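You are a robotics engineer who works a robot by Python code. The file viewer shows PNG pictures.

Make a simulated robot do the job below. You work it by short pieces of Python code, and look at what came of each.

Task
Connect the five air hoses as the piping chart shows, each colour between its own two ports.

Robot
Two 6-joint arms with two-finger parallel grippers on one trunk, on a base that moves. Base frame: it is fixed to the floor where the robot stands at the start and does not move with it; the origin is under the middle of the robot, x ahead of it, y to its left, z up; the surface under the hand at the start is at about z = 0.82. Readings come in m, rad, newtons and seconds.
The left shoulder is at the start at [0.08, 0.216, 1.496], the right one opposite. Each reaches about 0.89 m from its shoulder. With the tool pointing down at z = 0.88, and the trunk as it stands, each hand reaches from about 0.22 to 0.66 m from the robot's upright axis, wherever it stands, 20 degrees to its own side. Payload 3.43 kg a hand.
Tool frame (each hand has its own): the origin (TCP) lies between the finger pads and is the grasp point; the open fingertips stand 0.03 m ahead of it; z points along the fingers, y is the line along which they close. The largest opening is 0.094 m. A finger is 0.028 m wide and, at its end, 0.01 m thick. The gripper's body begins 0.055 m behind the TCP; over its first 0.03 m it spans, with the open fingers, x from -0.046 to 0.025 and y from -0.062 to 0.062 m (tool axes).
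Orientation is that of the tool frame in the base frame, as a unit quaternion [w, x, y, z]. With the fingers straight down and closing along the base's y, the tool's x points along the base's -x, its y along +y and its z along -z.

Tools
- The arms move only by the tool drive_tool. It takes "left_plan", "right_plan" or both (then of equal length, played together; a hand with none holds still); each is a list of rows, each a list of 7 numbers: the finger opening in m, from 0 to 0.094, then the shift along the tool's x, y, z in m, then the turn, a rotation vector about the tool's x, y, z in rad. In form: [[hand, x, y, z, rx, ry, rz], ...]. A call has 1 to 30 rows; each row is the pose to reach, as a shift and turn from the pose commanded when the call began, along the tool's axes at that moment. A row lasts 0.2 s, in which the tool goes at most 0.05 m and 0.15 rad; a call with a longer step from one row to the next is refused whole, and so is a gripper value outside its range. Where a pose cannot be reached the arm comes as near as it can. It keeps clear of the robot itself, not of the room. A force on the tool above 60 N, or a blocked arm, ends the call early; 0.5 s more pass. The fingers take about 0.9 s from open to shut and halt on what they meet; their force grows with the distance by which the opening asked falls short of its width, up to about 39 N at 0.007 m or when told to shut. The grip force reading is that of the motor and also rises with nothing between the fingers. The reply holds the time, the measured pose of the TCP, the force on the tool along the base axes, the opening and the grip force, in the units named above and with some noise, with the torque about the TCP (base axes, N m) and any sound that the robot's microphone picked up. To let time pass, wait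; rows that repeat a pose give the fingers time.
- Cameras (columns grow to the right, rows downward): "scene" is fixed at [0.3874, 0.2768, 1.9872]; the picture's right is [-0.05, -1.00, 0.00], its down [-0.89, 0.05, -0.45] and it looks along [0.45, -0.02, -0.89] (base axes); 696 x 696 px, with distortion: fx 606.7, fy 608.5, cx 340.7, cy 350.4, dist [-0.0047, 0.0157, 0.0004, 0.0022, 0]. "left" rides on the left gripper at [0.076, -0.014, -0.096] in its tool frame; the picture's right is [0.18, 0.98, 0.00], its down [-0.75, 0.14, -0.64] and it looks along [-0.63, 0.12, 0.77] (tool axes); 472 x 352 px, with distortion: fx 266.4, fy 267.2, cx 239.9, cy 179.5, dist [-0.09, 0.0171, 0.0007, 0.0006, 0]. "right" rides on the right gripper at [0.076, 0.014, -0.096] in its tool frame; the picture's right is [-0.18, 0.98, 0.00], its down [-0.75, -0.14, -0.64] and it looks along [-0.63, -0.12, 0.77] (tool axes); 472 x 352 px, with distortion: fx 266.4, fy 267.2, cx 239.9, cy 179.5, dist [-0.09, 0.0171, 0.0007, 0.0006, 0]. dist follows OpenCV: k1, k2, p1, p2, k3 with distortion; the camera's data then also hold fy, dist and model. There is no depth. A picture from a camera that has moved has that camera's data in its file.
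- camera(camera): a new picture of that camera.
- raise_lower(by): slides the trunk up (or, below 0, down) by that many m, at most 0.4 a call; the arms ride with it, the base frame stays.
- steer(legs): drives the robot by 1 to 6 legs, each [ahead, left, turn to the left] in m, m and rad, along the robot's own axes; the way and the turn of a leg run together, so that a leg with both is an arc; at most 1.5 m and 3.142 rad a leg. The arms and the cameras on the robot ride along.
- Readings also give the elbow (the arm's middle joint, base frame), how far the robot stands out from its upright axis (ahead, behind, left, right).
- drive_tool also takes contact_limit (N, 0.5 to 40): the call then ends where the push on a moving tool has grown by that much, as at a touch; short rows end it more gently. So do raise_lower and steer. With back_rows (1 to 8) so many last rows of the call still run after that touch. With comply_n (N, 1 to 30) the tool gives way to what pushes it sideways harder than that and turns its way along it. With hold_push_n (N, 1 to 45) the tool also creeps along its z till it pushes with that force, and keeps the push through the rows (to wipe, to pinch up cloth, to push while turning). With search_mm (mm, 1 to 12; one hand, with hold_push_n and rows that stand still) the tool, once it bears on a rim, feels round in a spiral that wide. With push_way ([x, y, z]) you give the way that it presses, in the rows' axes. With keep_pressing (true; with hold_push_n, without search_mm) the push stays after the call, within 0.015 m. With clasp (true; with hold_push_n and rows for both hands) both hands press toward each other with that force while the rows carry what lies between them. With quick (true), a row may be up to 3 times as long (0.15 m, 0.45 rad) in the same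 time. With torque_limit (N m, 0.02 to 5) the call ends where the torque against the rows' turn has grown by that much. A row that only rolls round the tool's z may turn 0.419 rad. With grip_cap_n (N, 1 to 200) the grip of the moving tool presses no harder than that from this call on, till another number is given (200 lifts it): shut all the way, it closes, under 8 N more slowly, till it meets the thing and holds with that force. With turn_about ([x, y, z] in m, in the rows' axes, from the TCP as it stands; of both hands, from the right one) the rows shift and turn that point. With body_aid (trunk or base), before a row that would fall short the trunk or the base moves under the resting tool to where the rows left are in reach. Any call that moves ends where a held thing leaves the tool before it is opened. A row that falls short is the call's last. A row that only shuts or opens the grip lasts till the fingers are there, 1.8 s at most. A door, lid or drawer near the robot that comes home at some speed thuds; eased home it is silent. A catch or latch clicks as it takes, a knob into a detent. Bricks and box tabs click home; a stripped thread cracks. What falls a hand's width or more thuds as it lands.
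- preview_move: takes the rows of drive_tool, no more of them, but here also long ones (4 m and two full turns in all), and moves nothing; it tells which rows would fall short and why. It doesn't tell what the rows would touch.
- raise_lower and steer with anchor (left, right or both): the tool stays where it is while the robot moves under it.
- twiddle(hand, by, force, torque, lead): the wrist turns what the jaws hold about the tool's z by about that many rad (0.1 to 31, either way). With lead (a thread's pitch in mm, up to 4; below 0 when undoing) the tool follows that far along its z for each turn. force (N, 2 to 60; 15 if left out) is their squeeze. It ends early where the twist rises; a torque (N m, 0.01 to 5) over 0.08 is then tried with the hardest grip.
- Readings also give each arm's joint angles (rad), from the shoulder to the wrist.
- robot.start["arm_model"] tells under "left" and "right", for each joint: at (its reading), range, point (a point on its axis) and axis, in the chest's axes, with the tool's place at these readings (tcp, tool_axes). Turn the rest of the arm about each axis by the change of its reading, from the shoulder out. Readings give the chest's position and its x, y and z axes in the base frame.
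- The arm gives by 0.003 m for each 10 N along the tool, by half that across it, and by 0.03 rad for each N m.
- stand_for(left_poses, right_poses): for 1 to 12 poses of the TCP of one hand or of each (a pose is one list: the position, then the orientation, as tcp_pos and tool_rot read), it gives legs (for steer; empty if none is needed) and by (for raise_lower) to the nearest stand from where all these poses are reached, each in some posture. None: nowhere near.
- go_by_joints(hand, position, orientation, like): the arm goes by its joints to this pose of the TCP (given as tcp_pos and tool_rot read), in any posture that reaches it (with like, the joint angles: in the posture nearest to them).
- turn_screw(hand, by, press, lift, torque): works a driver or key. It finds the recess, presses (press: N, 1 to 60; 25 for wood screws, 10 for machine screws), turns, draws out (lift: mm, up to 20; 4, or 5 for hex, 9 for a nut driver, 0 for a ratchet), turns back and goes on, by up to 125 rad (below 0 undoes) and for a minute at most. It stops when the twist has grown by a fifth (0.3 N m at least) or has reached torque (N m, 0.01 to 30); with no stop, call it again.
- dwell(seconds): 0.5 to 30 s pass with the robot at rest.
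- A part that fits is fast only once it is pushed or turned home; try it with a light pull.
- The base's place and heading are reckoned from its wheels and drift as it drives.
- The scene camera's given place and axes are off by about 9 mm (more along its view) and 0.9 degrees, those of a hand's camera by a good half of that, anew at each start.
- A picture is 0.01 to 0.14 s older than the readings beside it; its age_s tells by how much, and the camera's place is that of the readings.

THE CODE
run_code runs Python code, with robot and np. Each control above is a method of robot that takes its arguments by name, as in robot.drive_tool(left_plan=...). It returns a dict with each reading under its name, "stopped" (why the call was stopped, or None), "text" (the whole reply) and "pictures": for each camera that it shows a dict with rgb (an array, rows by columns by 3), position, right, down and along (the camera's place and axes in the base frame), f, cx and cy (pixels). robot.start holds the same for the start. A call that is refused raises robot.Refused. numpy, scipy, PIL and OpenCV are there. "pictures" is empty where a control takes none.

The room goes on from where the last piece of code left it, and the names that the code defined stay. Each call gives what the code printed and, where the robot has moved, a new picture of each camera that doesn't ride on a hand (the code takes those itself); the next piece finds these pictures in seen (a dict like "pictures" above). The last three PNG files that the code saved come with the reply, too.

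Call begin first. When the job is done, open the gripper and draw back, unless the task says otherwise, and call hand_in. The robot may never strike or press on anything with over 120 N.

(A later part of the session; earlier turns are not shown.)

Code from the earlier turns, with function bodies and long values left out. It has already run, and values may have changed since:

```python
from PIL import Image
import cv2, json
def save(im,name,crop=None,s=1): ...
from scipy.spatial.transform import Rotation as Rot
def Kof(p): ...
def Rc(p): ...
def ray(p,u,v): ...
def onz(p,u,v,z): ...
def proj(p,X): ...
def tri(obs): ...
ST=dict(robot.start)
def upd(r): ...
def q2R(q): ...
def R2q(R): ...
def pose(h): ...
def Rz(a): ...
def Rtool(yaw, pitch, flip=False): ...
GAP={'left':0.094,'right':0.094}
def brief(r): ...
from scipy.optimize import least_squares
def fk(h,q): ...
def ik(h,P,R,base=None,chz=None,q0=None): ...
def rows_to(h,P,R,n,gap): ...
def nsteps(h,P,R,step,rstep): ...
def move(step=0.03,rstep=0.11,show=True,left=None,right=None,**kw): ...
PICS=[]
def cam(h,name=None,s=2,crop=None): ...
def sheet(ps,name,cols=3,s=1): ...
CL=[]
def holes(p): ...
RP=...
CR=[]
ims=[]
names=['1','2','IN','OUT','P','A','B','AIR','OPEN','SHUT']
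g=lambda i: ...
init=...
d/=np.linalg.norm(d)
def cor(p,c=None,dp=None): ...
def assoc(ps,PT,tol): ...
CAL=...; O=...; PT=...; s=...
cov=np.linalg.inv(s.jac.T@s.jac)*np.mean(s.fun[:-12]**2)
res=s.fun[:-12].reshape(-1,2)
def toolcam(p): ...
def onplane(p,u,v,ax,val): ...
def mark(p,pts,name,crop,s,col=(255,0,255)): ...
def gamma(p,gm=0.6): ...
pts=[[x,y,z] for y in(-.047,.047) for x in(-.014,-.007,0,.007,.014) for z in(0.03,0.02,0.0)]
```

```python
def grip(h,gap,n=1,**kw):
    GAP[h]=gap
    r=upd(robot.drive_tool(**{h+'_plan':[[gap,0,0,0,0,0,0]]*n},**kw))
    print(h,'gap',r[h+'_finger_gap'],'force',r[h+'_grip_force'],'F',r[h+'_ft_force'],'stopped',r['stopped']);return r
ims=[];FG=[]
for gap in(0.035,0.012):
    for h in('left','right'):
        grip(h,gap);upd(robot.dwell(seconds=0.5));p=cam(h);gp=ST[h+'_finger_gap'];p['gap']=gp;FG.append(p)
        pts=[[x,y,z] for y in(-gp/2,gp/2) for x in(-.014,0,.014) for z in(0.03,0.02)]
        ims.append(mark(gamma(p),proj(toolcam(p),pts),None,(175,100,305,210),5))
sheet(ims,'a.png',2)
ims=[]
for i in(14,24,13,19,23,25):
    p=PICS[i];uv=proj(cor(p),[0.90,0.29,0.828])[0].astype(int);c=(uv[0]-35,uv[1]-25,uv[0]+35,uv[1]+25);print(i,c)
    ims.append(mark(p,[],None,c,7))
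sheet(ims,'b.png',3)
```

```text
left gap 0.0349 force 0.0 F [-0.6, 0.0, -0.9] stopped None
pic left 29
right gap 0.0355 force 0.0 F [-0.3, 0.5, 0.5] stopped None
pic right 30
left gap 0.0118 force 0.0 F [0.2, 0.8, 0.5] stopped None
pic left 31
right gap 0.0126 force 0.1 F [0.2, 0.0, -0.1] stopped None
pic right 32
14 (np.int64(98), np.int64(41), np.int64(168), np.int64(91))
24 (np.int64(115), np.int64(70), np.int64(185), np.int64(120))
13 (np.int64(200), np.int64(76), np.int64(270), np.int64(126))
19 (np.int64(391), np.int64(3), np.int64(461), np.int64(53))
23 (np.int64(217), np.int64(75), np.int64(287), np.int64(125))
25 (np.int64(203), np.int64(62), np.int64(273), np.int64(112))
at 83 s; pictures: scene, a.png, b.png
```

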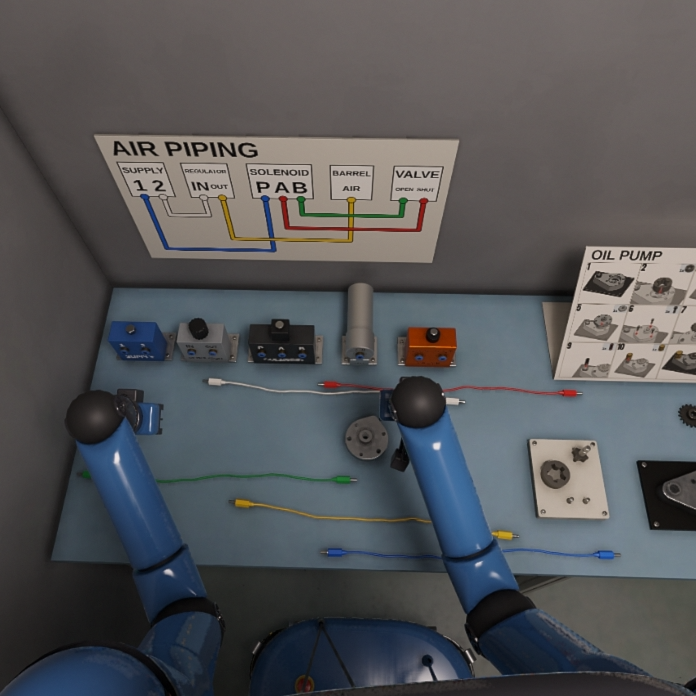

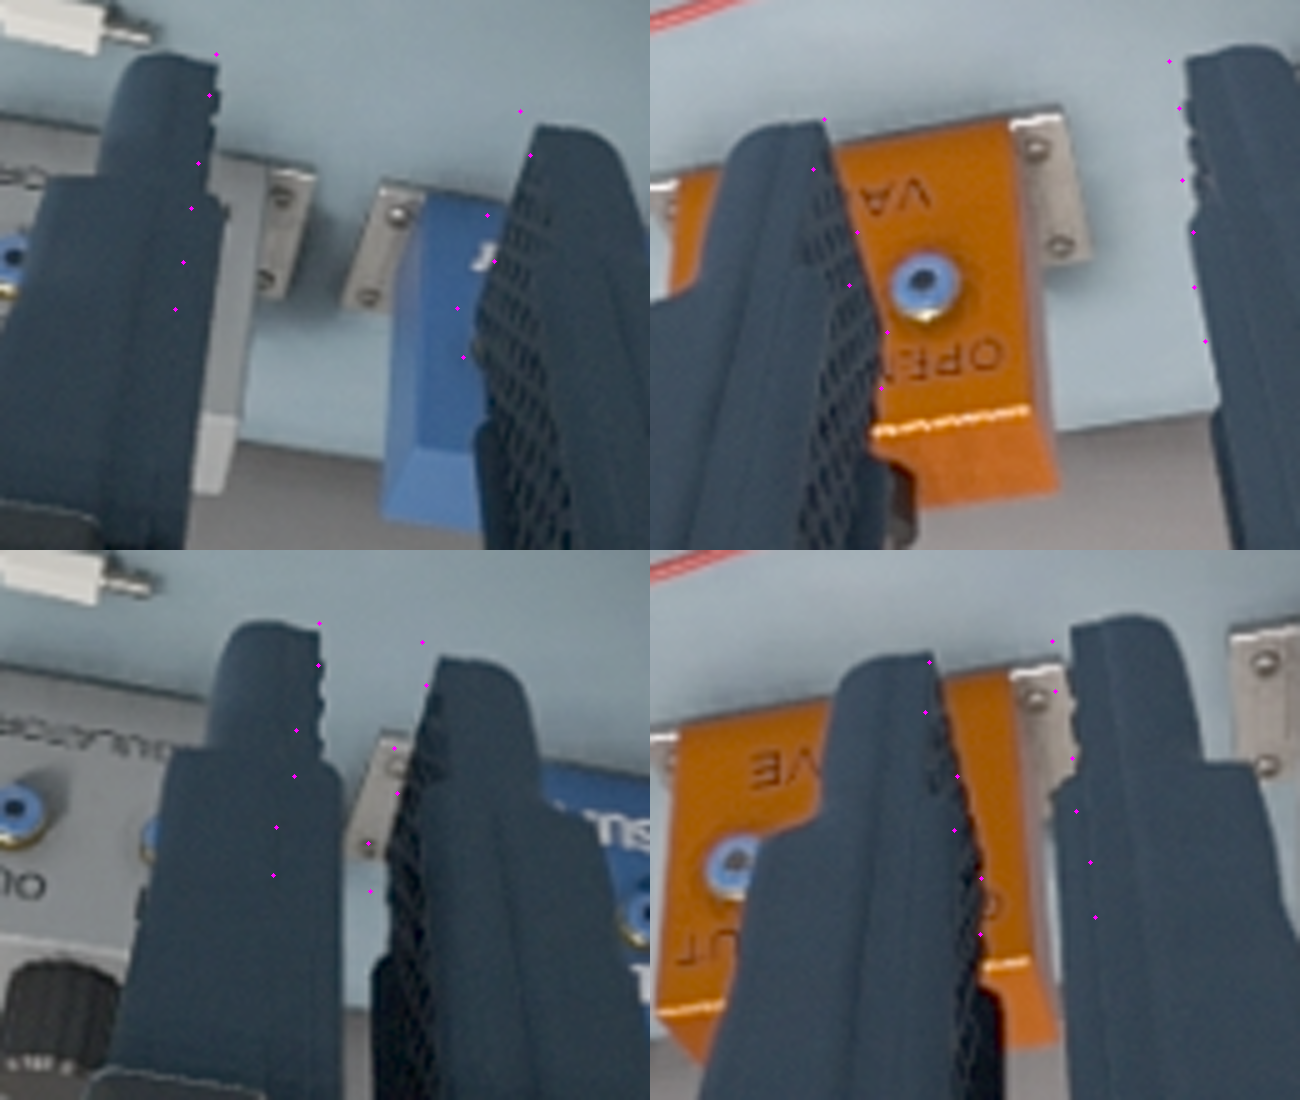

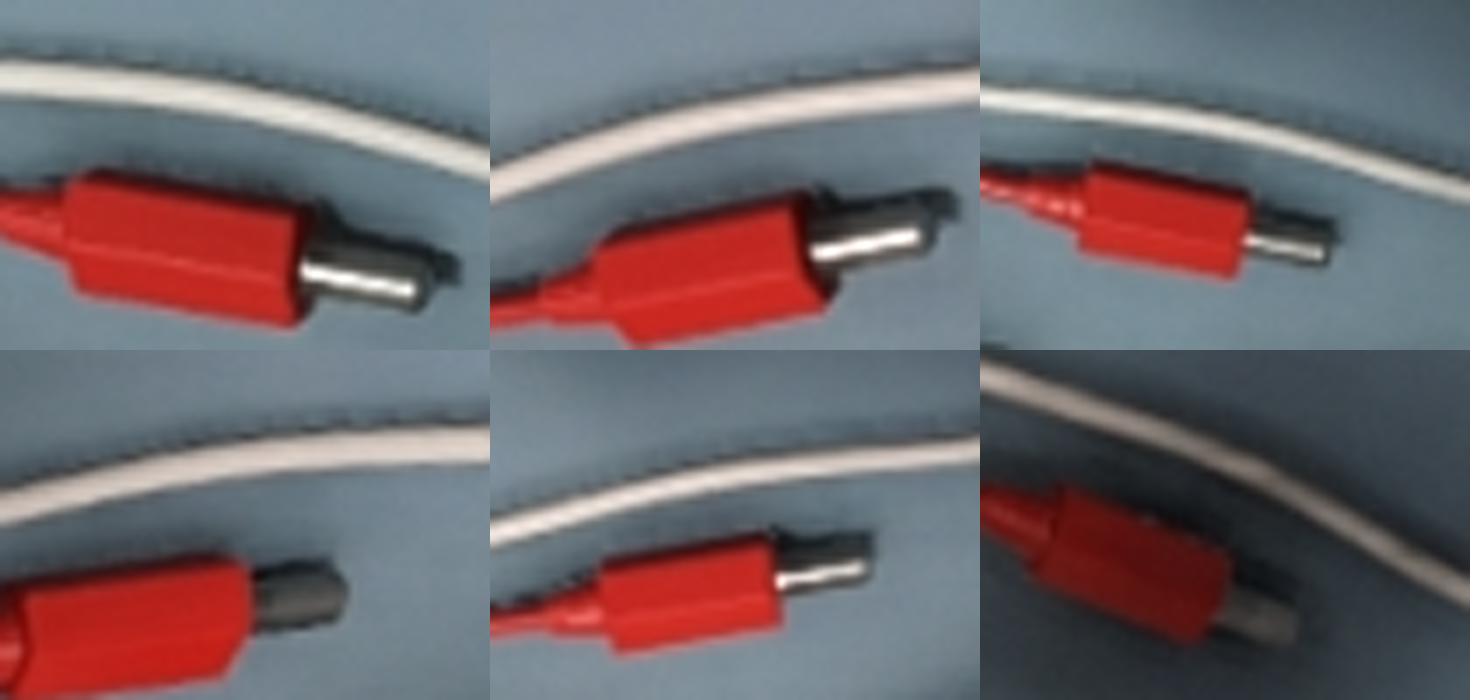

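```python
DIM=dict(L=0.024,W=0.012,S=0.014,C=0.010)
def axes(yaw,pit):
    a=np.array([np.cos(yaw)*np.cos(pit),np.sin(yaw)*np.cos(pit),np.sin(pit)]);b=np.array([-np.sin(yaw),np.cos(yaw),0]);return a,b,np.cross(a,b)
def ring(c,b,d,r,n,ph=0):
    t=ph+np.arange(n)*2*np.pi/n;return c+r*(np.outer(np.cos(t),b)+np.outer(np.sin(t),d))
def parts(x,D=None):
    D=D or DIM;c=np.array(x[:3]);a,b,d=axes(x[3],x[4]);ph=x[5];L=D['L'];r=D['W']/np.sqrt(3)
    sl=np.r_[ring(c+a*L/2,b,d,r,6,ph),ring(c-a*L/2,b,d,r,6,ph)]
    cone=np.r_[ring(c-a*L/2,b,d,.0042,10),ring(c-a*(L/2+D['C']),b,d,.0025,10)]
    hose=np.r_[ring(c-a*L/2,b,d,.002,10),ring(c-a*(L/2+.025),b,d,.002,10)]
    stem=np.r_[ring(c+a*L/2,b,d,.003,12),ring(c+a*(L/2+D['S']),b,d,.003,12)]
    return sl,cone,hose,stem
from scipy.spatial import ConvexHull
def sdf(uv,G):
    e=ConvexHull(uv).equations;return (G@e[:,:2].T+e[:,2]).max(1)
def like(im,col):
    f=im.astype(float)+3;R,G,B=f[...,0],f[...,1],f[...,2]
    if col=='red': return np.clip(((R-G)/(R+G)+0.08)/0.6,0,1)
    if col=='green': return np.clip(((G-B)/(G+B)+0.03)/0.3,0,1)
    if col=='yellow': return np.clip(((R-B)/(R+B)+0.1)/0.62,0,1)
    if col=='blue': return np.clip(((B-R)/(R+B)-0.2)/0.35,0,1)*np.clip((B-60)/30,0,1)
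    if col=='white': return np.clip(((R-B)/(R+B)+0.09)/0.11,0,1)*np.clip((R-85)/45,0,1)
def fitplug(ps,col,x0,free=(0,1,3),dims=False,it=3):
    x=np.array(x0,float);D=dict(DIM);cs=[cor(p) for p in ps];free=list(free)
    for k in range(it):
        W=[]
        for p,c in zip(ps,cs):
            pr=parts(x,D);uv=proj(c,np.r_[pr[0],pr[1]]);m=10 if k==0 else 5
            u0,v0=np.maximum(uv.min(0)-m,0).astype(int);u1,v1=np.minimum(uv.max(0)+m,[471,351]).astype(int)
            G=np.stack(np.meshgrid(np.arange(u0,u1+1),np.arange(v0,v1+1)),-1).reshape(-1,2)
            G=G[sdf(uv,G)<m];lk=like(p['rgb'],col)
            if k==0: lk=cv2.GaussianBlur(lk,(0,0),2)
            W.append((c,G,lk[G[:,1],G[:,0]]))
        def un(z):
            y=x.copy();y[free]=z[:len(free)];E=dict(D)
            if dims:E['L'],E['W']=z[-2:]
            return y,E
        def f(z):
            y,E=un(z);pr=parts(y,E);o=[]
            for c,G,lk in W:
                d=np.min([sdf(proj(c,q),G) for q in pr[:3]],0);o.append(1/(1+np.exp(np.clip(d/(1.3 if k==0 else .55),-30,30)))-lk)
            return np.concatenate(o)
        z0=np.r_[x[free],[D['L'],D['W']] if dims else []];sc=np.r_[np.array([.001,.001,.001,.05,.05,.2])[free],[.001,.001] if dims else []]
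        s=least_squares(lambda w:f(z0+w*sc),np.zeros(len(z0)),diff_step=None,method='lm',max_nfev=300)
        x,D=un(z0+s.x*sc)
    return x,np.sqrt(np.mean(s.fun**2)),D
def overlay(p,x,w=40,h=30,s=6,c=None):
    c=c or cor(p);pr=parts(x);uv=proj(c,x[:3])[0].astype(int)
    im=cv2.copyMakeBorder(p['rgb'],200,200,200,200,cv2.BORDER_CONSTANT);u0,v0=np.clip(uv[0]-w,-200,472+200-2*w),np.clip(uv[1]-h,-200,352+200-2*h)
    im=cv2.resize(im[v0+200:v0+200+2*h,u0+200:u0+200+2*w],None,fx=s,fy=s,interpolation=cv2.INTER_CUBIC)
    for q in(pr[0],pr[3]):
        u=proj(c,q);u=u[ConvexHull(u).vertices];cv2.polylines(im,[np.round((u-[u0,v0]+.5)*s-.5).astype(np.int32)],True,(255,0,255),1)
    return im
ps=[PICS[i] for i in(14,24,13,19,23,25,12,26,5)]
x0=np.r_[onz(cor(PICS[14]),98+190/7,41+250/7,0.828),np.radians(86),0,0]
x,e,D=fitplug(ps,'red',x0,free=(0,1,2,3,5),dims=True);print(x,e,D)
DIM.update(D)
sheet([overlay(p,x) for p in ps],'a.png',3)
```

```text
[0.9116 0.279  0.8278 1.4565 0.     0.0728] 0.11488259128268553 {'L': np.float64(0.025949953912530816), 'W': np.float64(0.01262860530835774), 'S': 0.014, 'C': 0.01}
at 83 s; pictures: a.png
```

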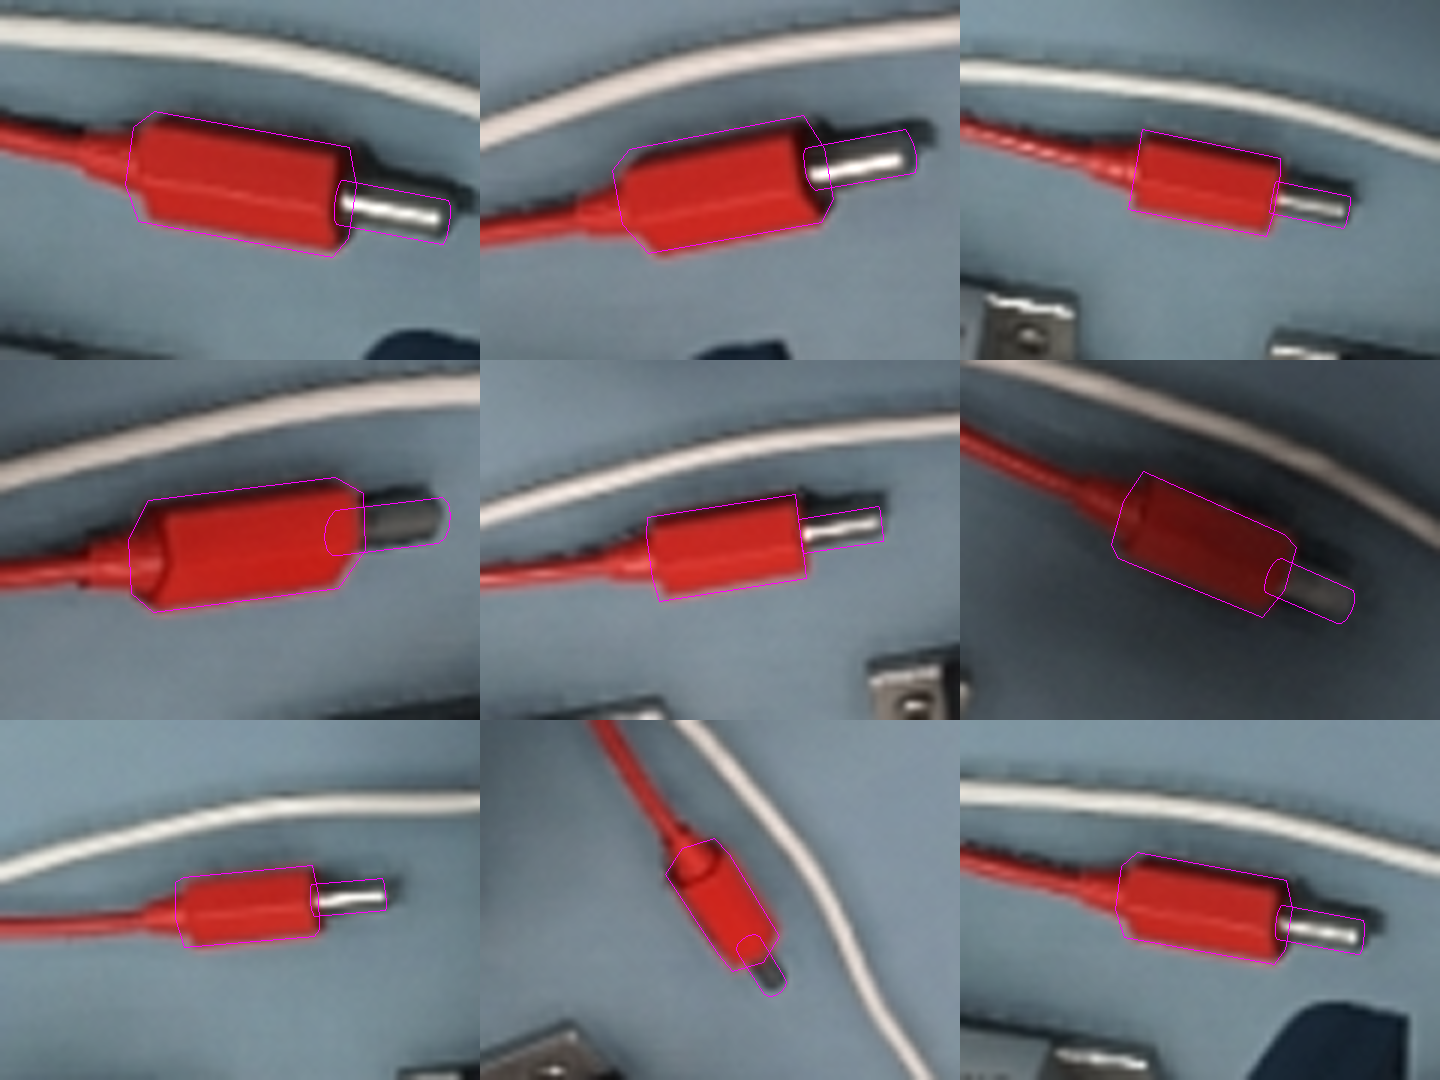

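```python
DIM.update(L=0.0253,W=0.0123)
grip('right',0.094);grip('left',0.032)
move(left=([0.78,0.45,0.97],Rtool(-4.5,15)),right=([0.78,0.24,1.03],Rtool(80,35)))
p=cam('right');save(gamma(p,.7)['rgb'][::-1,::-1],'a.png',s=2.5);GA=p
move(left=([0.78,0.45,0.97],Rtool(-94.5,0)))
p=cam('right');save(gamma(p,.7)['rgb'][::-1,::-1],'b.png',s=2.5);GB=p
print(pose('left'))
```

```text
right gap 0.0941 force 0.1 F [-0.3, 0.0, 0.0] stopped None
left gap 0.0318 force 0.1 F [-0.3, 0.1, 0.4] stopped None
left p [0.7798 0.4506 0.9689] err mm [-0.2  0.6 -1.1] deg 0.2 F [-0.1, 0.3, -0.8] gap 0.0318 q [0.096, 0.094, 0.0, 1.876, 0.019, -1.707, -0.079] stopped None
right p [0.7802 0.2378 1.0289] err mm [ 0.2 -2.2 -1.1] deg 0.1 F [0.6, 0.4, 0.0] gap 0.0941 q [-0.307, 0.333, 0.0, 1.642, 0.562, -1.689, -1.026] stopped None
pic right 33
left p [0.7795 0.4505 0.9693] err mm [-0.5  0.5 -0.7] deg 0.3 F [0.6, 0.3, -0.6] gap 0.0318 q [0.087, 0.241, 0.0, 1.707, 0.002, -1.95, -1.649] stopped None
pic right 34
(array([0.7795, 0.4505, 0.9693]), array([[ 0.0834,  0.9965, -0.0015],
       [ 0.9965, -0.0834, -0.0014],
       [-0.0015, -0.0014, -1.    ]]))
at 92 s; pictures: scene, a.png, b.png
```

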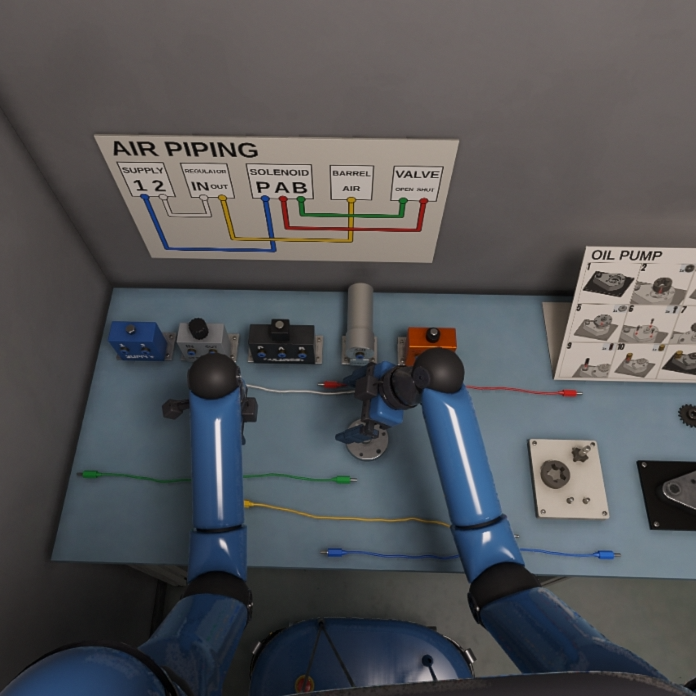

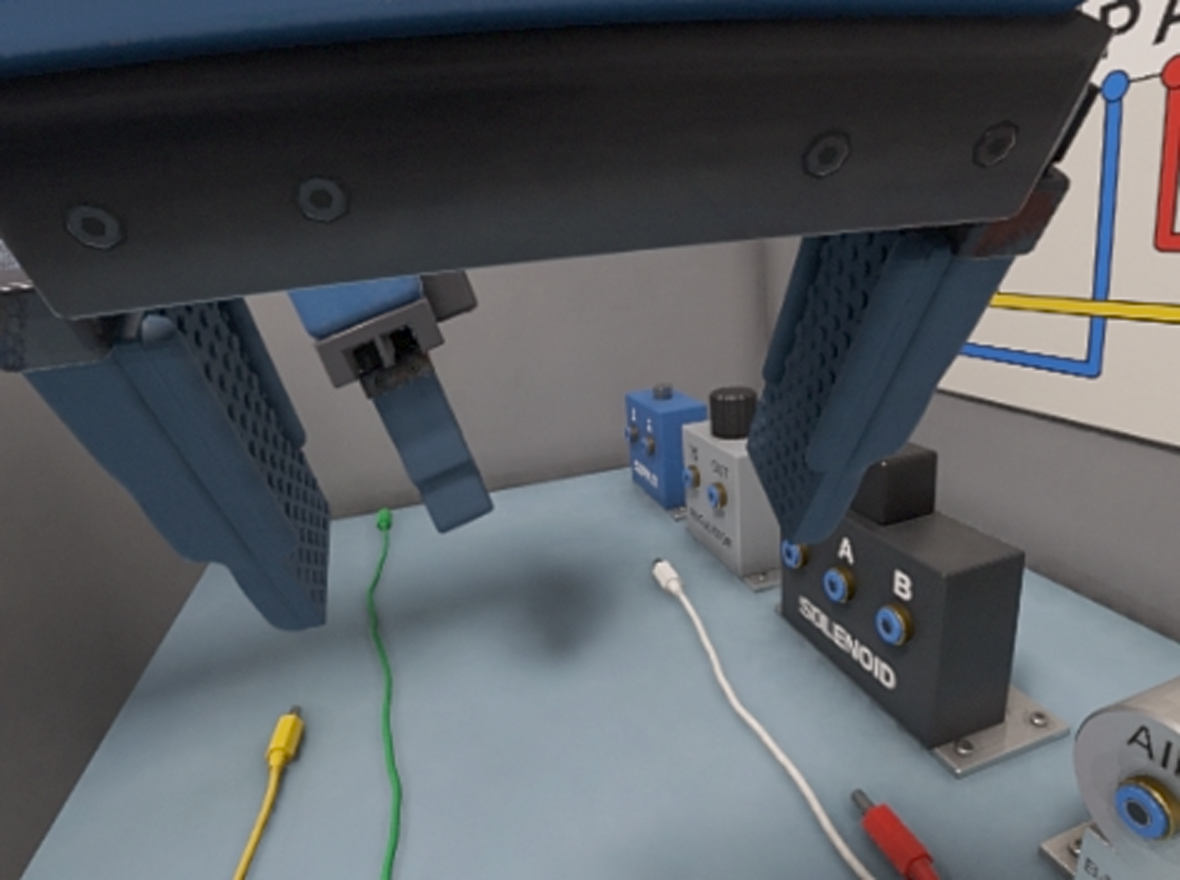

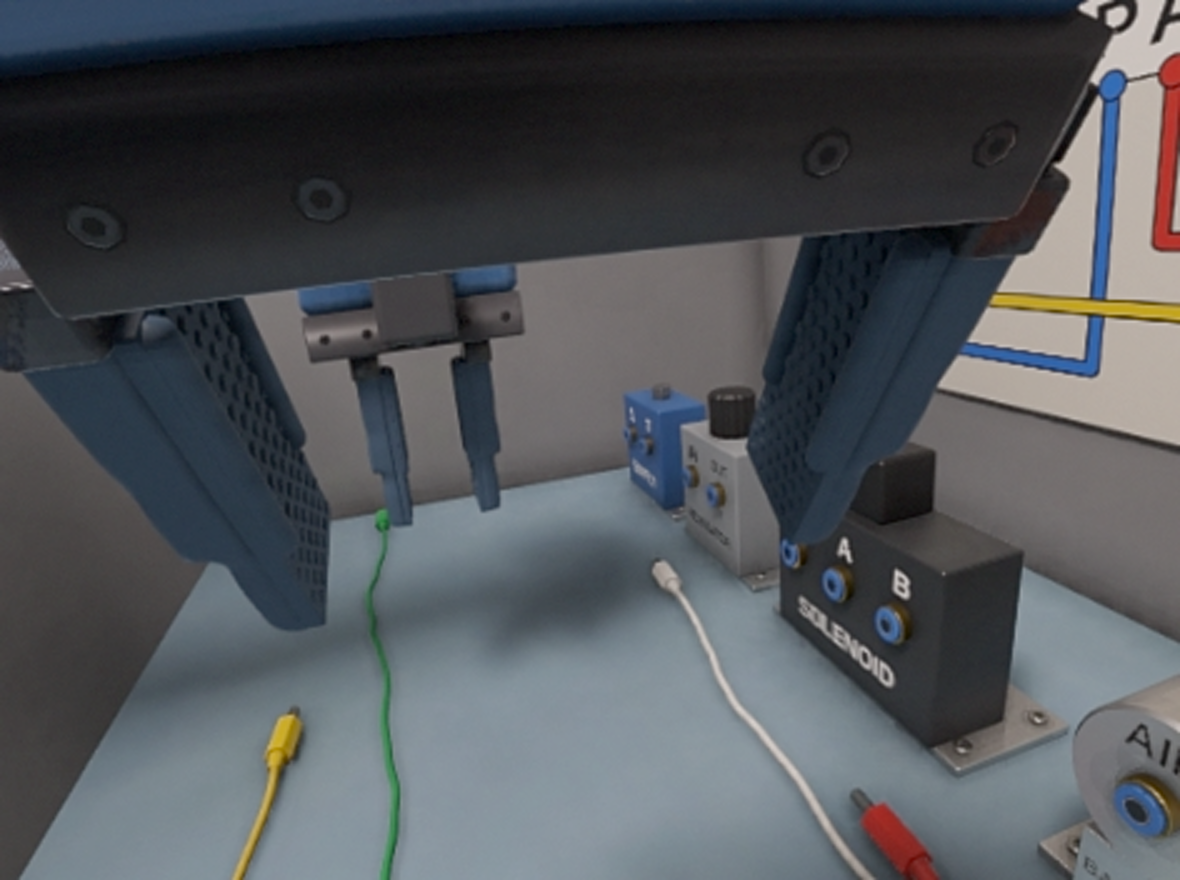

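```python
def unf(u,v,s=2.5): return 471-((u+.5)/s-.5),351-((v+.5)/s-.5)
Pl,Rl=pose('left');c=cor(GB)
t=dict(c);t['position']=Rl.T@(c['position']-Pl)
for k in('right','down','along'): t[k]=Rl.T@c[k]
for n,(u,v),x in[('railL',(310,361),-.02),('railR',(524,332),-.02),('railLtop',(302,318),-.02),('housL',(299,290),-.02),('housR',(516,268),-.02),('box',(378,342),-.046),('box',(455,332),-.046),('tipL',(412,523),-.014),('tipLo',(388,526),-.014),('tipR',(480,512),-.014),('stepL',(374,470),-.014),('stepR',(500,450),-.014)]:
    print(n,onplane(t,*unf(u,v),0,x))
YAW=-4.5;AX=Rz(np.radians(YAW))[:,0];AY=Rz(np.radians(YAW))[:,1]
def onface(p,u,v,port,off):
    o,d=ray(p,u,v);return o+d*((PT[port]+off*AX-o)@AX)/(d@AX)
X=onz(c,*unf(932,743),0.826);print('sol front bottom',X,(X-PT['B'])@AX)
off=(X-PT['B'])@AX
print('sol top',onface(c,*unf(945,574),'B',off),'reg top',onface(c,*unf(737,458),'B',off),'sup top',onface(c,*unf(660,423),'B',off))
print('knob top',onface(c,*unf(732,393),'B',off+.022),'coil top',onface(c,*unf(888,462),'B',off+.008))
ps=[PICS[i] for i in(7,9,6,14,11,34)]
x0=np.r_[onz(cor(PICS[9]),630-472,434-352,0.828),np.radians(80),0,0]
wL,e,D=fitplug(ps,'white',x0,free=(0,1,2,3));print(wL,e)
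ps2=[PICS[i] for i in(20,19,18,17,21,22)]
x0=np.r_[onz(cor(PICS[20]),167,324-260,0.828),np.radians(-95),0,0]
wR,e,D=fitplug(ps2,'white',x0,free=(0,1,2,3));print(wR,e)
sheet([overlay(p,wL) for p in ps]+[overlay(p,wR) for p in ps2],'a.png',3)
```

```text
railL [-0.02   -0.048  -0.0562]
railR [-0.02    0.0475 -0.0564]
railLtop [-0.02   -0.0479 -0.0749]
housL [-0.02   -0.047  -0.0867]
housR [-0.02    0.0472 -0.0855]
box [-0.046  -0.0168 -0.0629]
box [-0.046   0.0144 -0.0629]
tipL [-0.014  -0.0172  0.0281]
tipLo [-0.014  -0.0285  0.0275]
tipR [-0.014   0.016   0.0289]
stepL [-0.014  -0.0301 -0.0012]
stepR [-0.014   0.0299 -0.0008]
sol front bottom [0.9666 0.3127 0.826 ] 0.013713934012989917
sol top [0.9667 0.3134 0.9138] reg top [0.9813 0.4995 0.9139] sup top [0.9924 0.6403 0.9068]
knob top [1.0069 0.5439 0.9475] coil top [0.9784 0.3603 0.9491]
[0.9329 0.5225 0.8272 1.4011 0.     0.    ] 0.18539644383831344
[ 0.8601  0.0298  0.829  -1.6867  0.      0.    ] 0.19855966961982552
at 92 s; pictures: a.png
```

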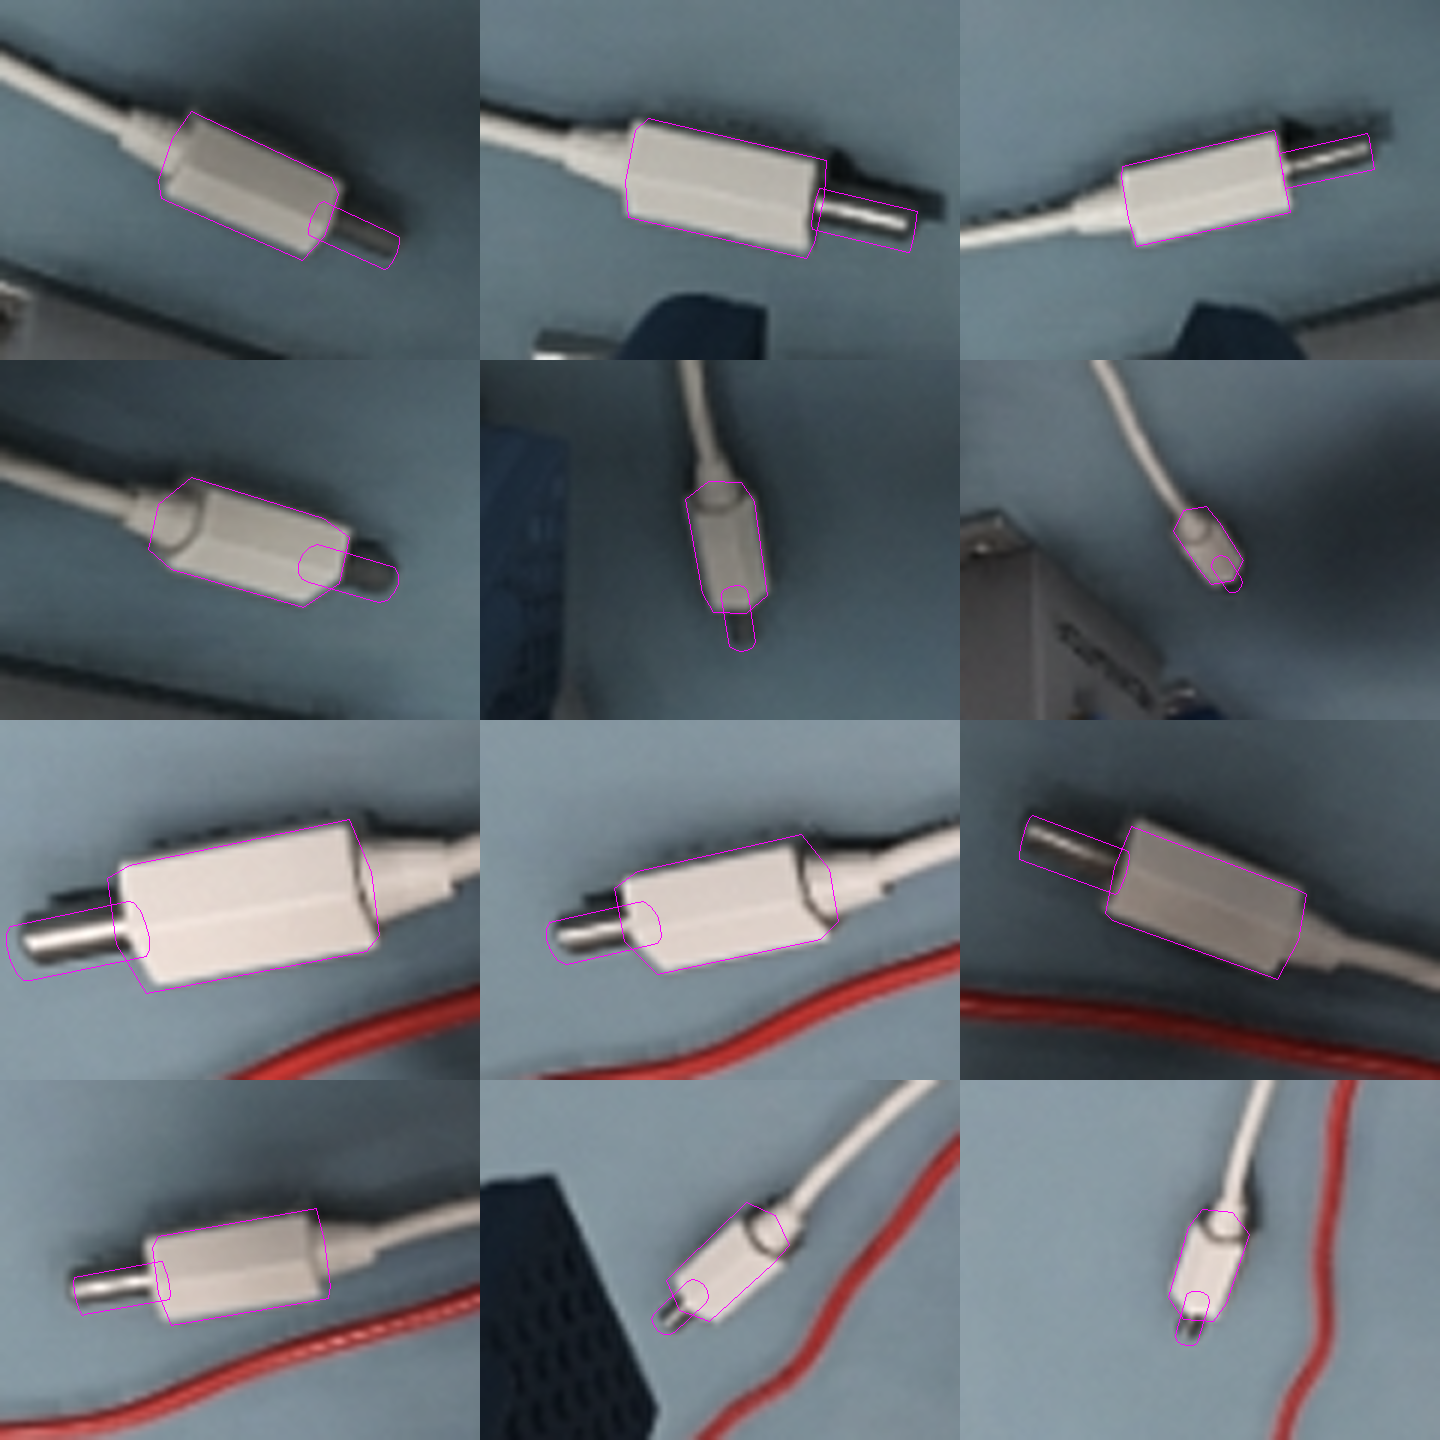

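```python
move(left=([0.78,0.45,0.99],Rtool(YAW,15)),right=([0.72,0.03,1.04],Rtool(YAW,20)))
r=upd(robot.steer(legs=[[0.035,0.06,0.0]]));print(r['stopped'],r['robot x, y, heading'])
grip('left',0.094)
def reloc(ps,tol=8,apply=True):
    global PT,YAW,AX,AY
    for p in ps: p['holes']=holes(p)
    c0=np.mean([PT[n] for n in names],0);x=np.zeros(4)
    def T(x): return {n:Rz(x[3])@(PT[n]-c0)+c0+x[:3] for n in names}
    cs={p['id']:cor(p) for p in ps}
    for tl in(tol,3):
        O=assoc(ps,T(x),tl)
        s=least_squares(lambda x:np.r_[np.concatenate([proj(cs[p['id']],T(x)[n])[0]-[u,v] for p,n,u,v in O]),x[:2]/.01,x[2]/.001,x[3]/.01],x,loss='soft_l1',x_scale=.001);x=s.x
    print('reloc',len(O),x,'rms',np.sqrt(np.mean(s.fun**2)))
    if apply:
        PT=T(x);YAW+=np.degrees(x[3]);AX=Rz(np.radians(YAW))[:,0];AY=Rz(np.radians(YAW))[:,1]
    return x
ps=[]
for P,y,pt in[([0.82,0.42,0.96],-5,25),([0.86,0.53,0.95],-5,20),([0.88,0.66,0.94],-5,20),([0.88,0.60,0.97],-35,10)]:
    move(left=(P,Rtool(y,pt)));upd(robot.dwell(seconds=0.5));ps.append(cam('left'))
reloc(ps);print(YAW,PT)
sheet(ps,'a.png',2)
grip('left',0.024)
move(left=([0.84,0.56,0.865],Rtool(YAW,10)))
P,R=pose('left')
r=move(left=(P+[0,0,-0.02],R),step=0.001,contact_limit=3);print(r['text'])
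move(left=(P+[0,0,0.05],R))
```

```text
left p [0.7791 0.4518 0.9892] err mm [-0.9  1.8 -0.8] deg 0.2 F [-0.9, 0.9, 0.8] gap 0.0318 q [0.099, 0.108, 0.0, 1.923, 0.024, -1.768, -0.079] stopped None
right p [0.7201 0.0305 1.0383] err mm [ 0.1  0.5 -1.7] deg 0.2 F [-0.3, -0.4, 0.3] gap 0.0941 q [-0.131, 0.065, 0.0, 2.133, -0.044, -1.845, 0.101] stopped None
None [0.2925, 0.2996, -0.091]
left gap 0.0939 force 0.0 F [-0.6, 0.5, 0.0] stopped None
left p [0.82   0.4202 0.9603] err mm [0.  0.2 0.3] deg 0.4 F [-0.4, 0.5, -0.8] gap 0.0939 q [-0.145, 0.019, 0.0, 1.897, -0.065, -1.487, 0.141] stopped None
pic left 35
left p [0.8631 0.5312 0.9494] err mm [ 3.1  1.2 -0.6] deg 0.2 F [0.8, -0.7, -0.5] gap 0.0939 q [0.159, 0.148, 0.0, 1.726, 0.056, -1.531, -0.152] stopped None
pic left 36
left p [0.8775 0.6589 0.9401] err mm [-2.5 -1.1  0.1] deg 0.3 F [-1.0, 0.5, 0.0] gap 0.0939 q [0.445, 0.264, 0.0, 1.543, 0.15, -1.492, -0.435] stopped None
pic left 37
left p [0.8795 0.5979 0.9709] err mm [-0.5 -2.1  0.9] deg 0.3 F [0.7, 0.5, 0.0] gap 0.0939 q [0.319, 0.353, 0.0, 1.538, 0.131, -1.768, -0.808] stopped None
pic left 38
reloc 15 [ 0.0005 -0.001   0.0003 -0.0002] rms 0.6861817176749679
-4.513583117579587 {'1': array([0.9828, 0.6991, 0.8834]), '2': array([0.9808, 0.657 , 0.8824]), 'IN': array([0.9731, 0.5618, 0.8823]), 'OUT': array([0.9703, 0.5177, 0.8821]), 'P': array([0.9622, 0.4167, 0.8819]), 'A': array([0.9589, 0.3749, 0.882 ]), 'B': array([0.955 , 0.333 , 0.8821]), 'AIR': array([0.9454, 0.2156, 0.882 ]), 'OPEN': array([0.9357, 0.0949, 0.8822]), 'SHUT': array([0.9319, 0.0471, 0.882 ])}
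left gap 0.0239 force 0.0 F [-0.3, 0.2, 0.5] stopped None
left p [0.8385 0.5603 0.8639] err mm [-1.5  0.3 -1.1] deg 0.3 F [0.5, 0.2, 0.7] gap 0.0239 q [0.218, 0.173, 0.0, 1.45, 0.037, -1.454, -0.206] stopped None
left p [0.8388 0.5613 0.8517] err mm [0.3 1.  7.8] deg 0.2 F [0.3, 0.5, 1.4] gap 0.0239 q [0.222, 0.18, 0.0, 1.41, 0.037, -1.421, -0.211] stopped stopped in row 15 (left hand): the force on the tool changed by as much as was asked; the commanded pose now lies on the row's line, as far along as the tool got
clock: 111.6
left_tcp_pos: [0.8388, 0.5613, 0.8517]
left_tool_rot: [0.087, 0.038, 0.995, -0.004]
left_ft_force: [0.3, 0.5, 1.4]
left_ft_torque: [0.02, -0.01, 0.03]
left_finger_gap: 0.0239
left_grip_force: 0.1
left_joint angles: [0.222, 0.18, 0.0, 1.41, 0.037, -1.421, -0.211]
left_elbow: [0.4898, 0.5214, 1.0834]
right_tcp_pos: [0.7606, 0.0896, 1.0402]
right_tool_rot: [0.176, 0.037, 0.984, -0.007]
right_ft_force: [-0.5, -0.6, 0.5]
right_ft_torque: [0.02, 0.03, -0.01]
right_finger_gap: 0.0941
right_grip_force: 0.1
right_joint angles: [-0.131, 0.065, 0.0, 2.131, -0.044, -1.847, 0.099]
right_elbow: [0.4091, 0.0865, 1.0763]
left joints allow a turn about the tool's z of: [2.793, -3.142]
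trunk travel left (down, up): [-0.767, 0.073]
robot x, y, heading: [0.2924, 0.2996, -0.091]
stands out: [0.559, 0.395, 0.356, 0.362]
chest position: [0.2904, 0.3017, 1.4356]
chest axes: [[0.9961, -0.0882, 0.0], [0.0882, 0.9961, 0.0001], [0.0, -0.0001, 1.0]]
stopped in row 15 (left hand): the force on the tool changed by as much as was asked; the commanded pose now lies on the row's line, as far along as the tool got
left p [0.8404 0.5585 0.9142] err mm [ 1.9 -1.8  0.3] deg 0.3 F [0.0, -0.2, 0.2] gap 0.0239 q [0.215, 0.178, 0.0, 1.611, 0.037, -1.618, -0.199] stopped None
at 113 s; pictures: scene, a.png
```

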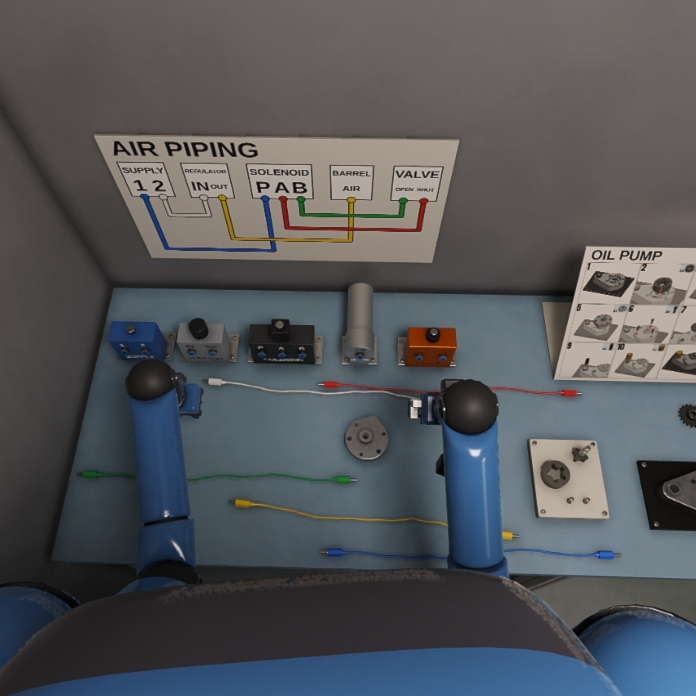

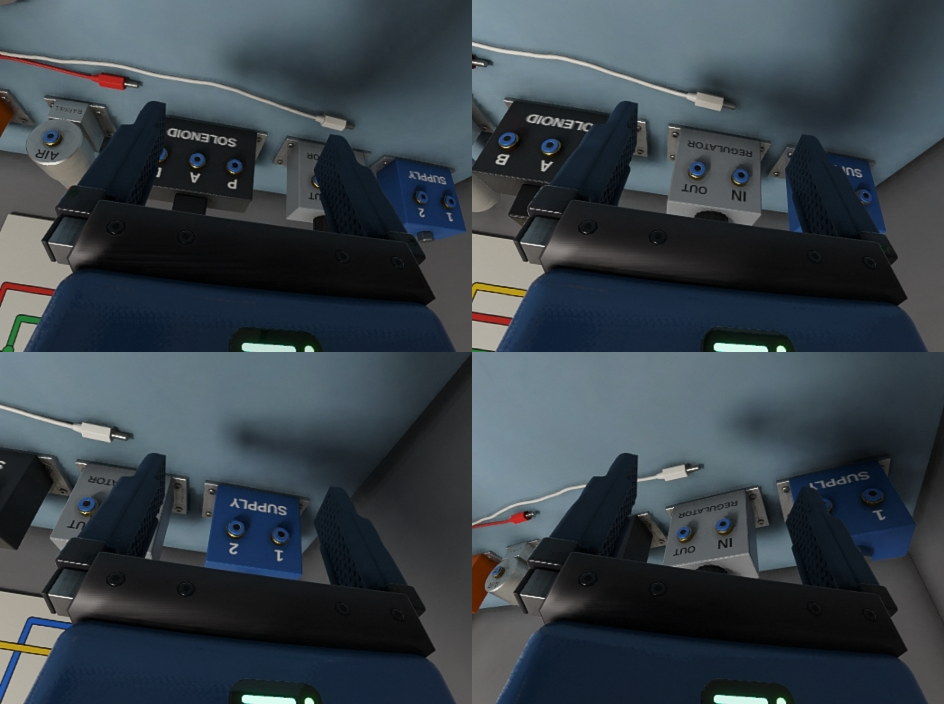

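```python
CMD={'left':None,'right':None}
def cmd(h):
    p,R=pose(h);c=CMD[h]
    if c is None or np.linalg.norm(c[0]-p)>0.004 or np.linalg.norm(Rot.from_matrix(R.T@c[1]).as_rotvec())>0.025: return p,R
    return c
def rows_to(h,P,R,n,gap):
    p0,R0=cmd(h);d=R0.T@(np.array(P)-p0);rv=Rot.from_matrix(R0.T@R).as_rotvec()
    return [[float(gap)]+[float(x) for x in np.r_[d*k/n,rv*k/n]] for k in range(1,n+1)]
def sounds(r):
    return [l for l in r['text'].split('\n') if any(w in l.lower() for w in('sound','heard','click','thud','microph'))]
def move(step=0.03,rstep=0.11,show=True,left=None,right=None,blend=0.35,**kw):
    T={h:t for h,t in(('left',left),('right',right)) if t is not None}
    T={h:(np.array(t[0],float),t[1] if t[1] is not None else cmd(h)[1]) for h,t in T.items()}
    n=min(30,max(nsteps(h,*t,step,rstep) for h,t in T.items()))
    pl={h+'_plan':rows_to(h,*t,n,GAP[h]) for h,t in T.items()}
    r=upd(robot.drive_tool(**pl,**kw))
    for h,t in T.items():
        p,R=pose(h);rv=Rot.from_matrix(t[1].T@R).as_rotvec()
        CMD[h]=None if r['stopped'] else (t[0]+blend*(p-t[0]),t[1]@Rot.from_rotvec(blend*rv).as_matrix())
        if show or r['stopped']: print(h,'p',p,'err',np.round((p-t[0])*1e3,1),'deg %.1f'%np.degrees(np.linalg.norm(rv)),'F',r[h+'_ft_force'],'gap',r[h+'_finger_gap'],'stopped',r['stopped'],sounds(r) or '')
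    return r
def trunk(z,**kw):
    r=upd(robot.raise_lower(by=float(z-ST['chest position'][2]),**kw));CMD['left']=CMD['right']=None;print('chest',r['chest position'],r['stopped']);return r
PITCH=10
def grasp_pose(x,roll=0,pitch=None,ztcp=0.8535):
    pitch=PITCH if pitch is None else pitch
    a=axes(x[3],0)[0];t=np.radians(pitch)
    fwd=0.014*np.cos(t)+0.03*np.sin(t)+0.0025-DIM['L']/2
    c=np.array([x[0],x[1],0.8275]);off=-fwd*a+[0,0,ztcp-0.8275]
    Q=Rot.from_rotvec(a*np.radians(roll)).as_matrix()
    return c+Q@off+[0,0,0.013*abs(np.sin(np.radians(roll)))],Q@Rtool(np.degrees(x[3]),pitch)
wL,e,D=fitplug(ps,'white',wL,free=(0,1,2,3));print(wL,e)
Pg,Rg=grasp_pose(wL,roll=-7);print(Pg,Rg[:,2])
for chz in(1.436,1.38,1.33):
    print(chz,ik('left',Pg,Rg,chz=chz),ik('left',PT['1']+[-0.025,0,0.026],Rtool(YAW,10),chz=chz))
```

```text
[0.9332 0.5208 0.8281 1.3999 0.     0.    ] 0.2052054856720838
[0.9285 0.5126 0.8549] [ 0.1478  0.1507 -0.9775]
1.436 (array([ 0.0409,  0.4682,  0.    ,  0.984 , -0.1639, -1.3133,  1.4915]), np.float64(1.6683592561079087e-10), array([0.5877, 0.4972, 1.1295])) (array([ 0.4429,  0.6619,  0.    ,  0.83  ,  0.0747, -1.3338, -0.4424]), np.float64(2.941382099699372e-11), array([0.6279, 0.5938, 1.1731]))
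1.38 (array([ 0.0409,  0.4407,  0.    ,  1.2053, -0.1588, -1.5046,  1.46  ]), np.float64(2.5779514546518505e-12), array([0.5792, 0.4976, 1.0682])) (array([ 0.4429,  0.6392,  0.    ,  1.0468,  0.0726, -1.5274, -0.428 ]), np.float64(4.607649745699639e-13), array([0.6222, 0.5918, 1.1115]))
1.33 (array([ 0.0409,  0.4464,  0.    ,  1.3529, -0.159 , -1.656 ,  1.4358]), np.float64(2.1509289939466997e-13), array([0.581 , 0.4975, 1.0193])) (array([ 0.4429,  0.6521,  0.    ,  1.181 ,  0.073 , -1.674 , -0.4173]), np.float64(1.1147319587389307e-14), array([0.6254, 0.5929, 1.0647]))
at 113 s; pictures: none, as the robot has not moved
```

```python
move(left=([0.86,0.52,0.95],Rg))
grip('left',0.026)
move(left=(Pg-0.045*Rg[:,2],Rg),step=0.02)
p=cam('left');save(overlay(gamma(p,.8),wL,80,60,6),'a.png')
move(left=(Pg-0.016*Rg[:,2],Rg),step=0.01)
p=cam('left');save(overlay(gamma(p,.8),wL,80,60,6),'b.png')
```

```text
left p [0.8589 0.521  0.9496] err [-1.1  1.  -0.4] deg 0.5 F [0.1, 0.3, -0.7] gap 0.0239 stopped None 
left gap 0.0261 force 0.0 F [0.6, 0.4, -0.7] stopped None
left p [0.9193 0.5055 0.8987] err [-2.6 -0.3 -0.2] deg 0.2 F [-0.2, 0.2, 0.5] gap 0.0259 stopped None 
pic left 39
left p [0.9268 0.5125 0.8708] err [0.6 2.3 0.3] deg 0.1 F [0.5, -0.6, 0.4] gap 0.0259 stopped None 
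pic left 40
at 119 s; pictures: scene, a.png, b.png
```

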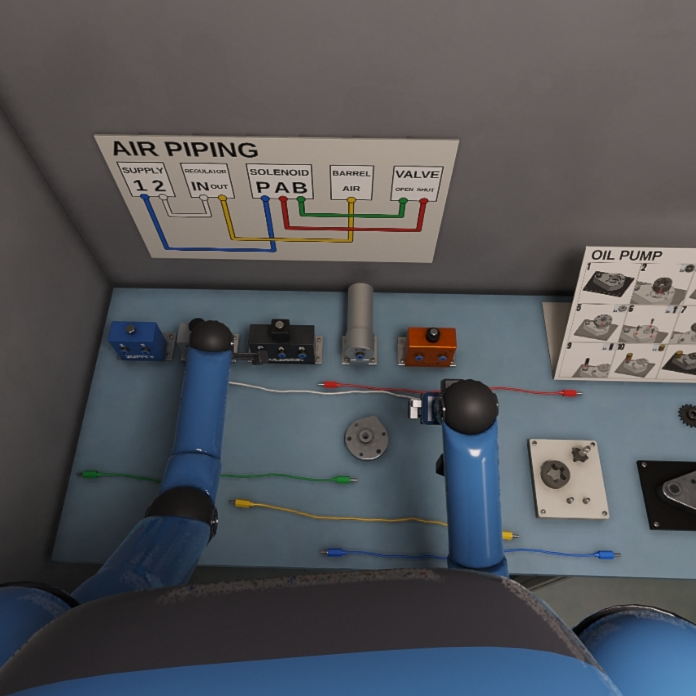

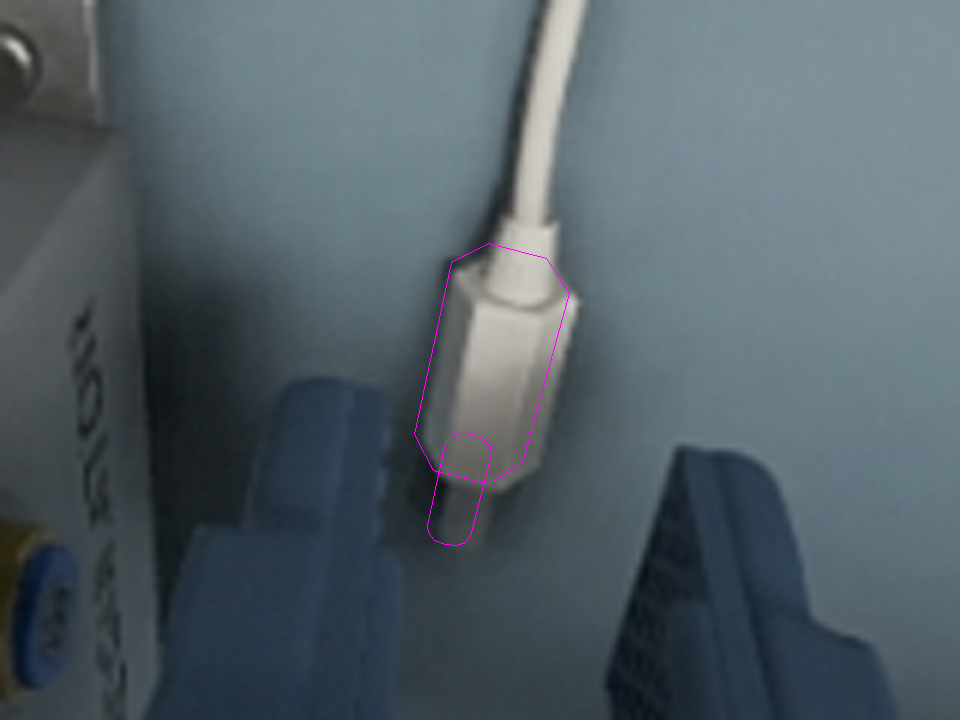

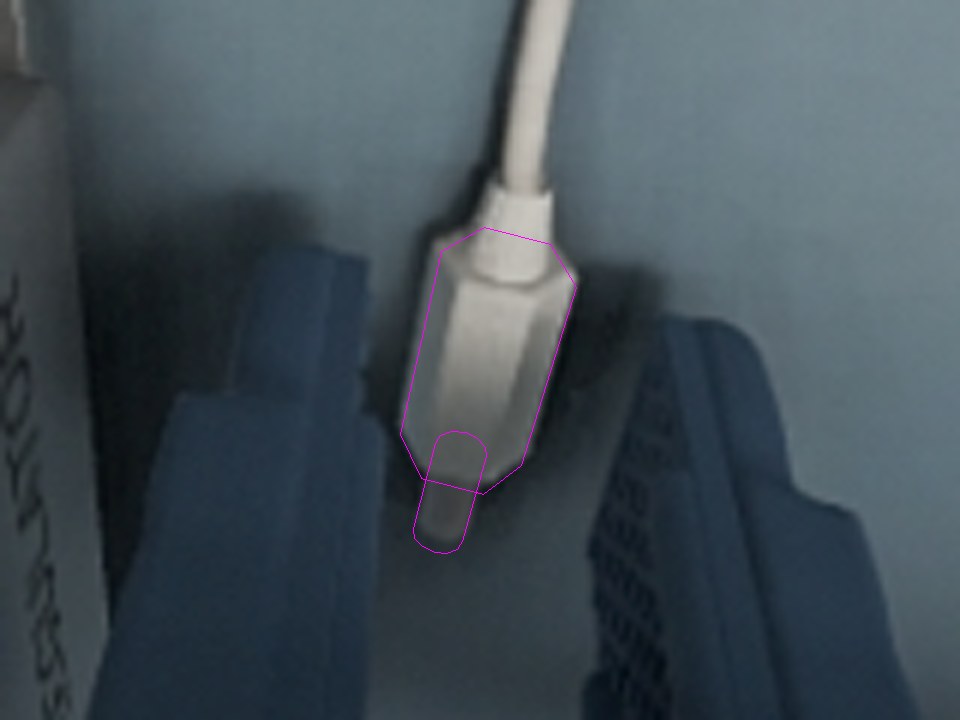

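```python
move(left=(Pg,Rg),step=0.003,contact_limit=4)
grip('left',0.0,grip_cap_n=200);r=upd(robot.dwell(seconds=0.5));brief(r)
p=cam('left');save(overlay(gamma(p,.8),wL,60,50,6),'a.png');HP=p
move(left=(Pg-0.02*Rg[:,2],Rg),step=0.005)
p=cam('left');save(gamma(p,.8)['rgb'],'b.png',(180,90,300,200),7)
```

```text
left p [0.9277 0.5153 0.8545] err [-0.8  2.7 -0.4] deg 0.1 F [-0.4, 0.9, -0.2] gap 0.0259 stopped None 
left gap 0.0117 force 38.8 F [0.8, -0.7, 4.1] stopped None
t=122.3 stopped=None
 left p=[0.9291 0.5148 0.8568] F=[0.1, -0.2, 4.0] T=[-0.01, -0.02, -0.01] gap=0.0117 g=39.0
 right p=[0.7604 0.0895 1.0403] F=[0.3, -0.3, -0.5] T=[0.0, -0.02, 0.0] gap=0.0941 g=0.2
pic left 41
left p [0.924  0.5108 0.8746] err [-1.6  1.2  0.2] deg 0.2 F [0.3, -0.4, -0.2] gap 0.0118 stopped None 
pic left 42
at 123 s; pictures: scene, a.png, b.png
```

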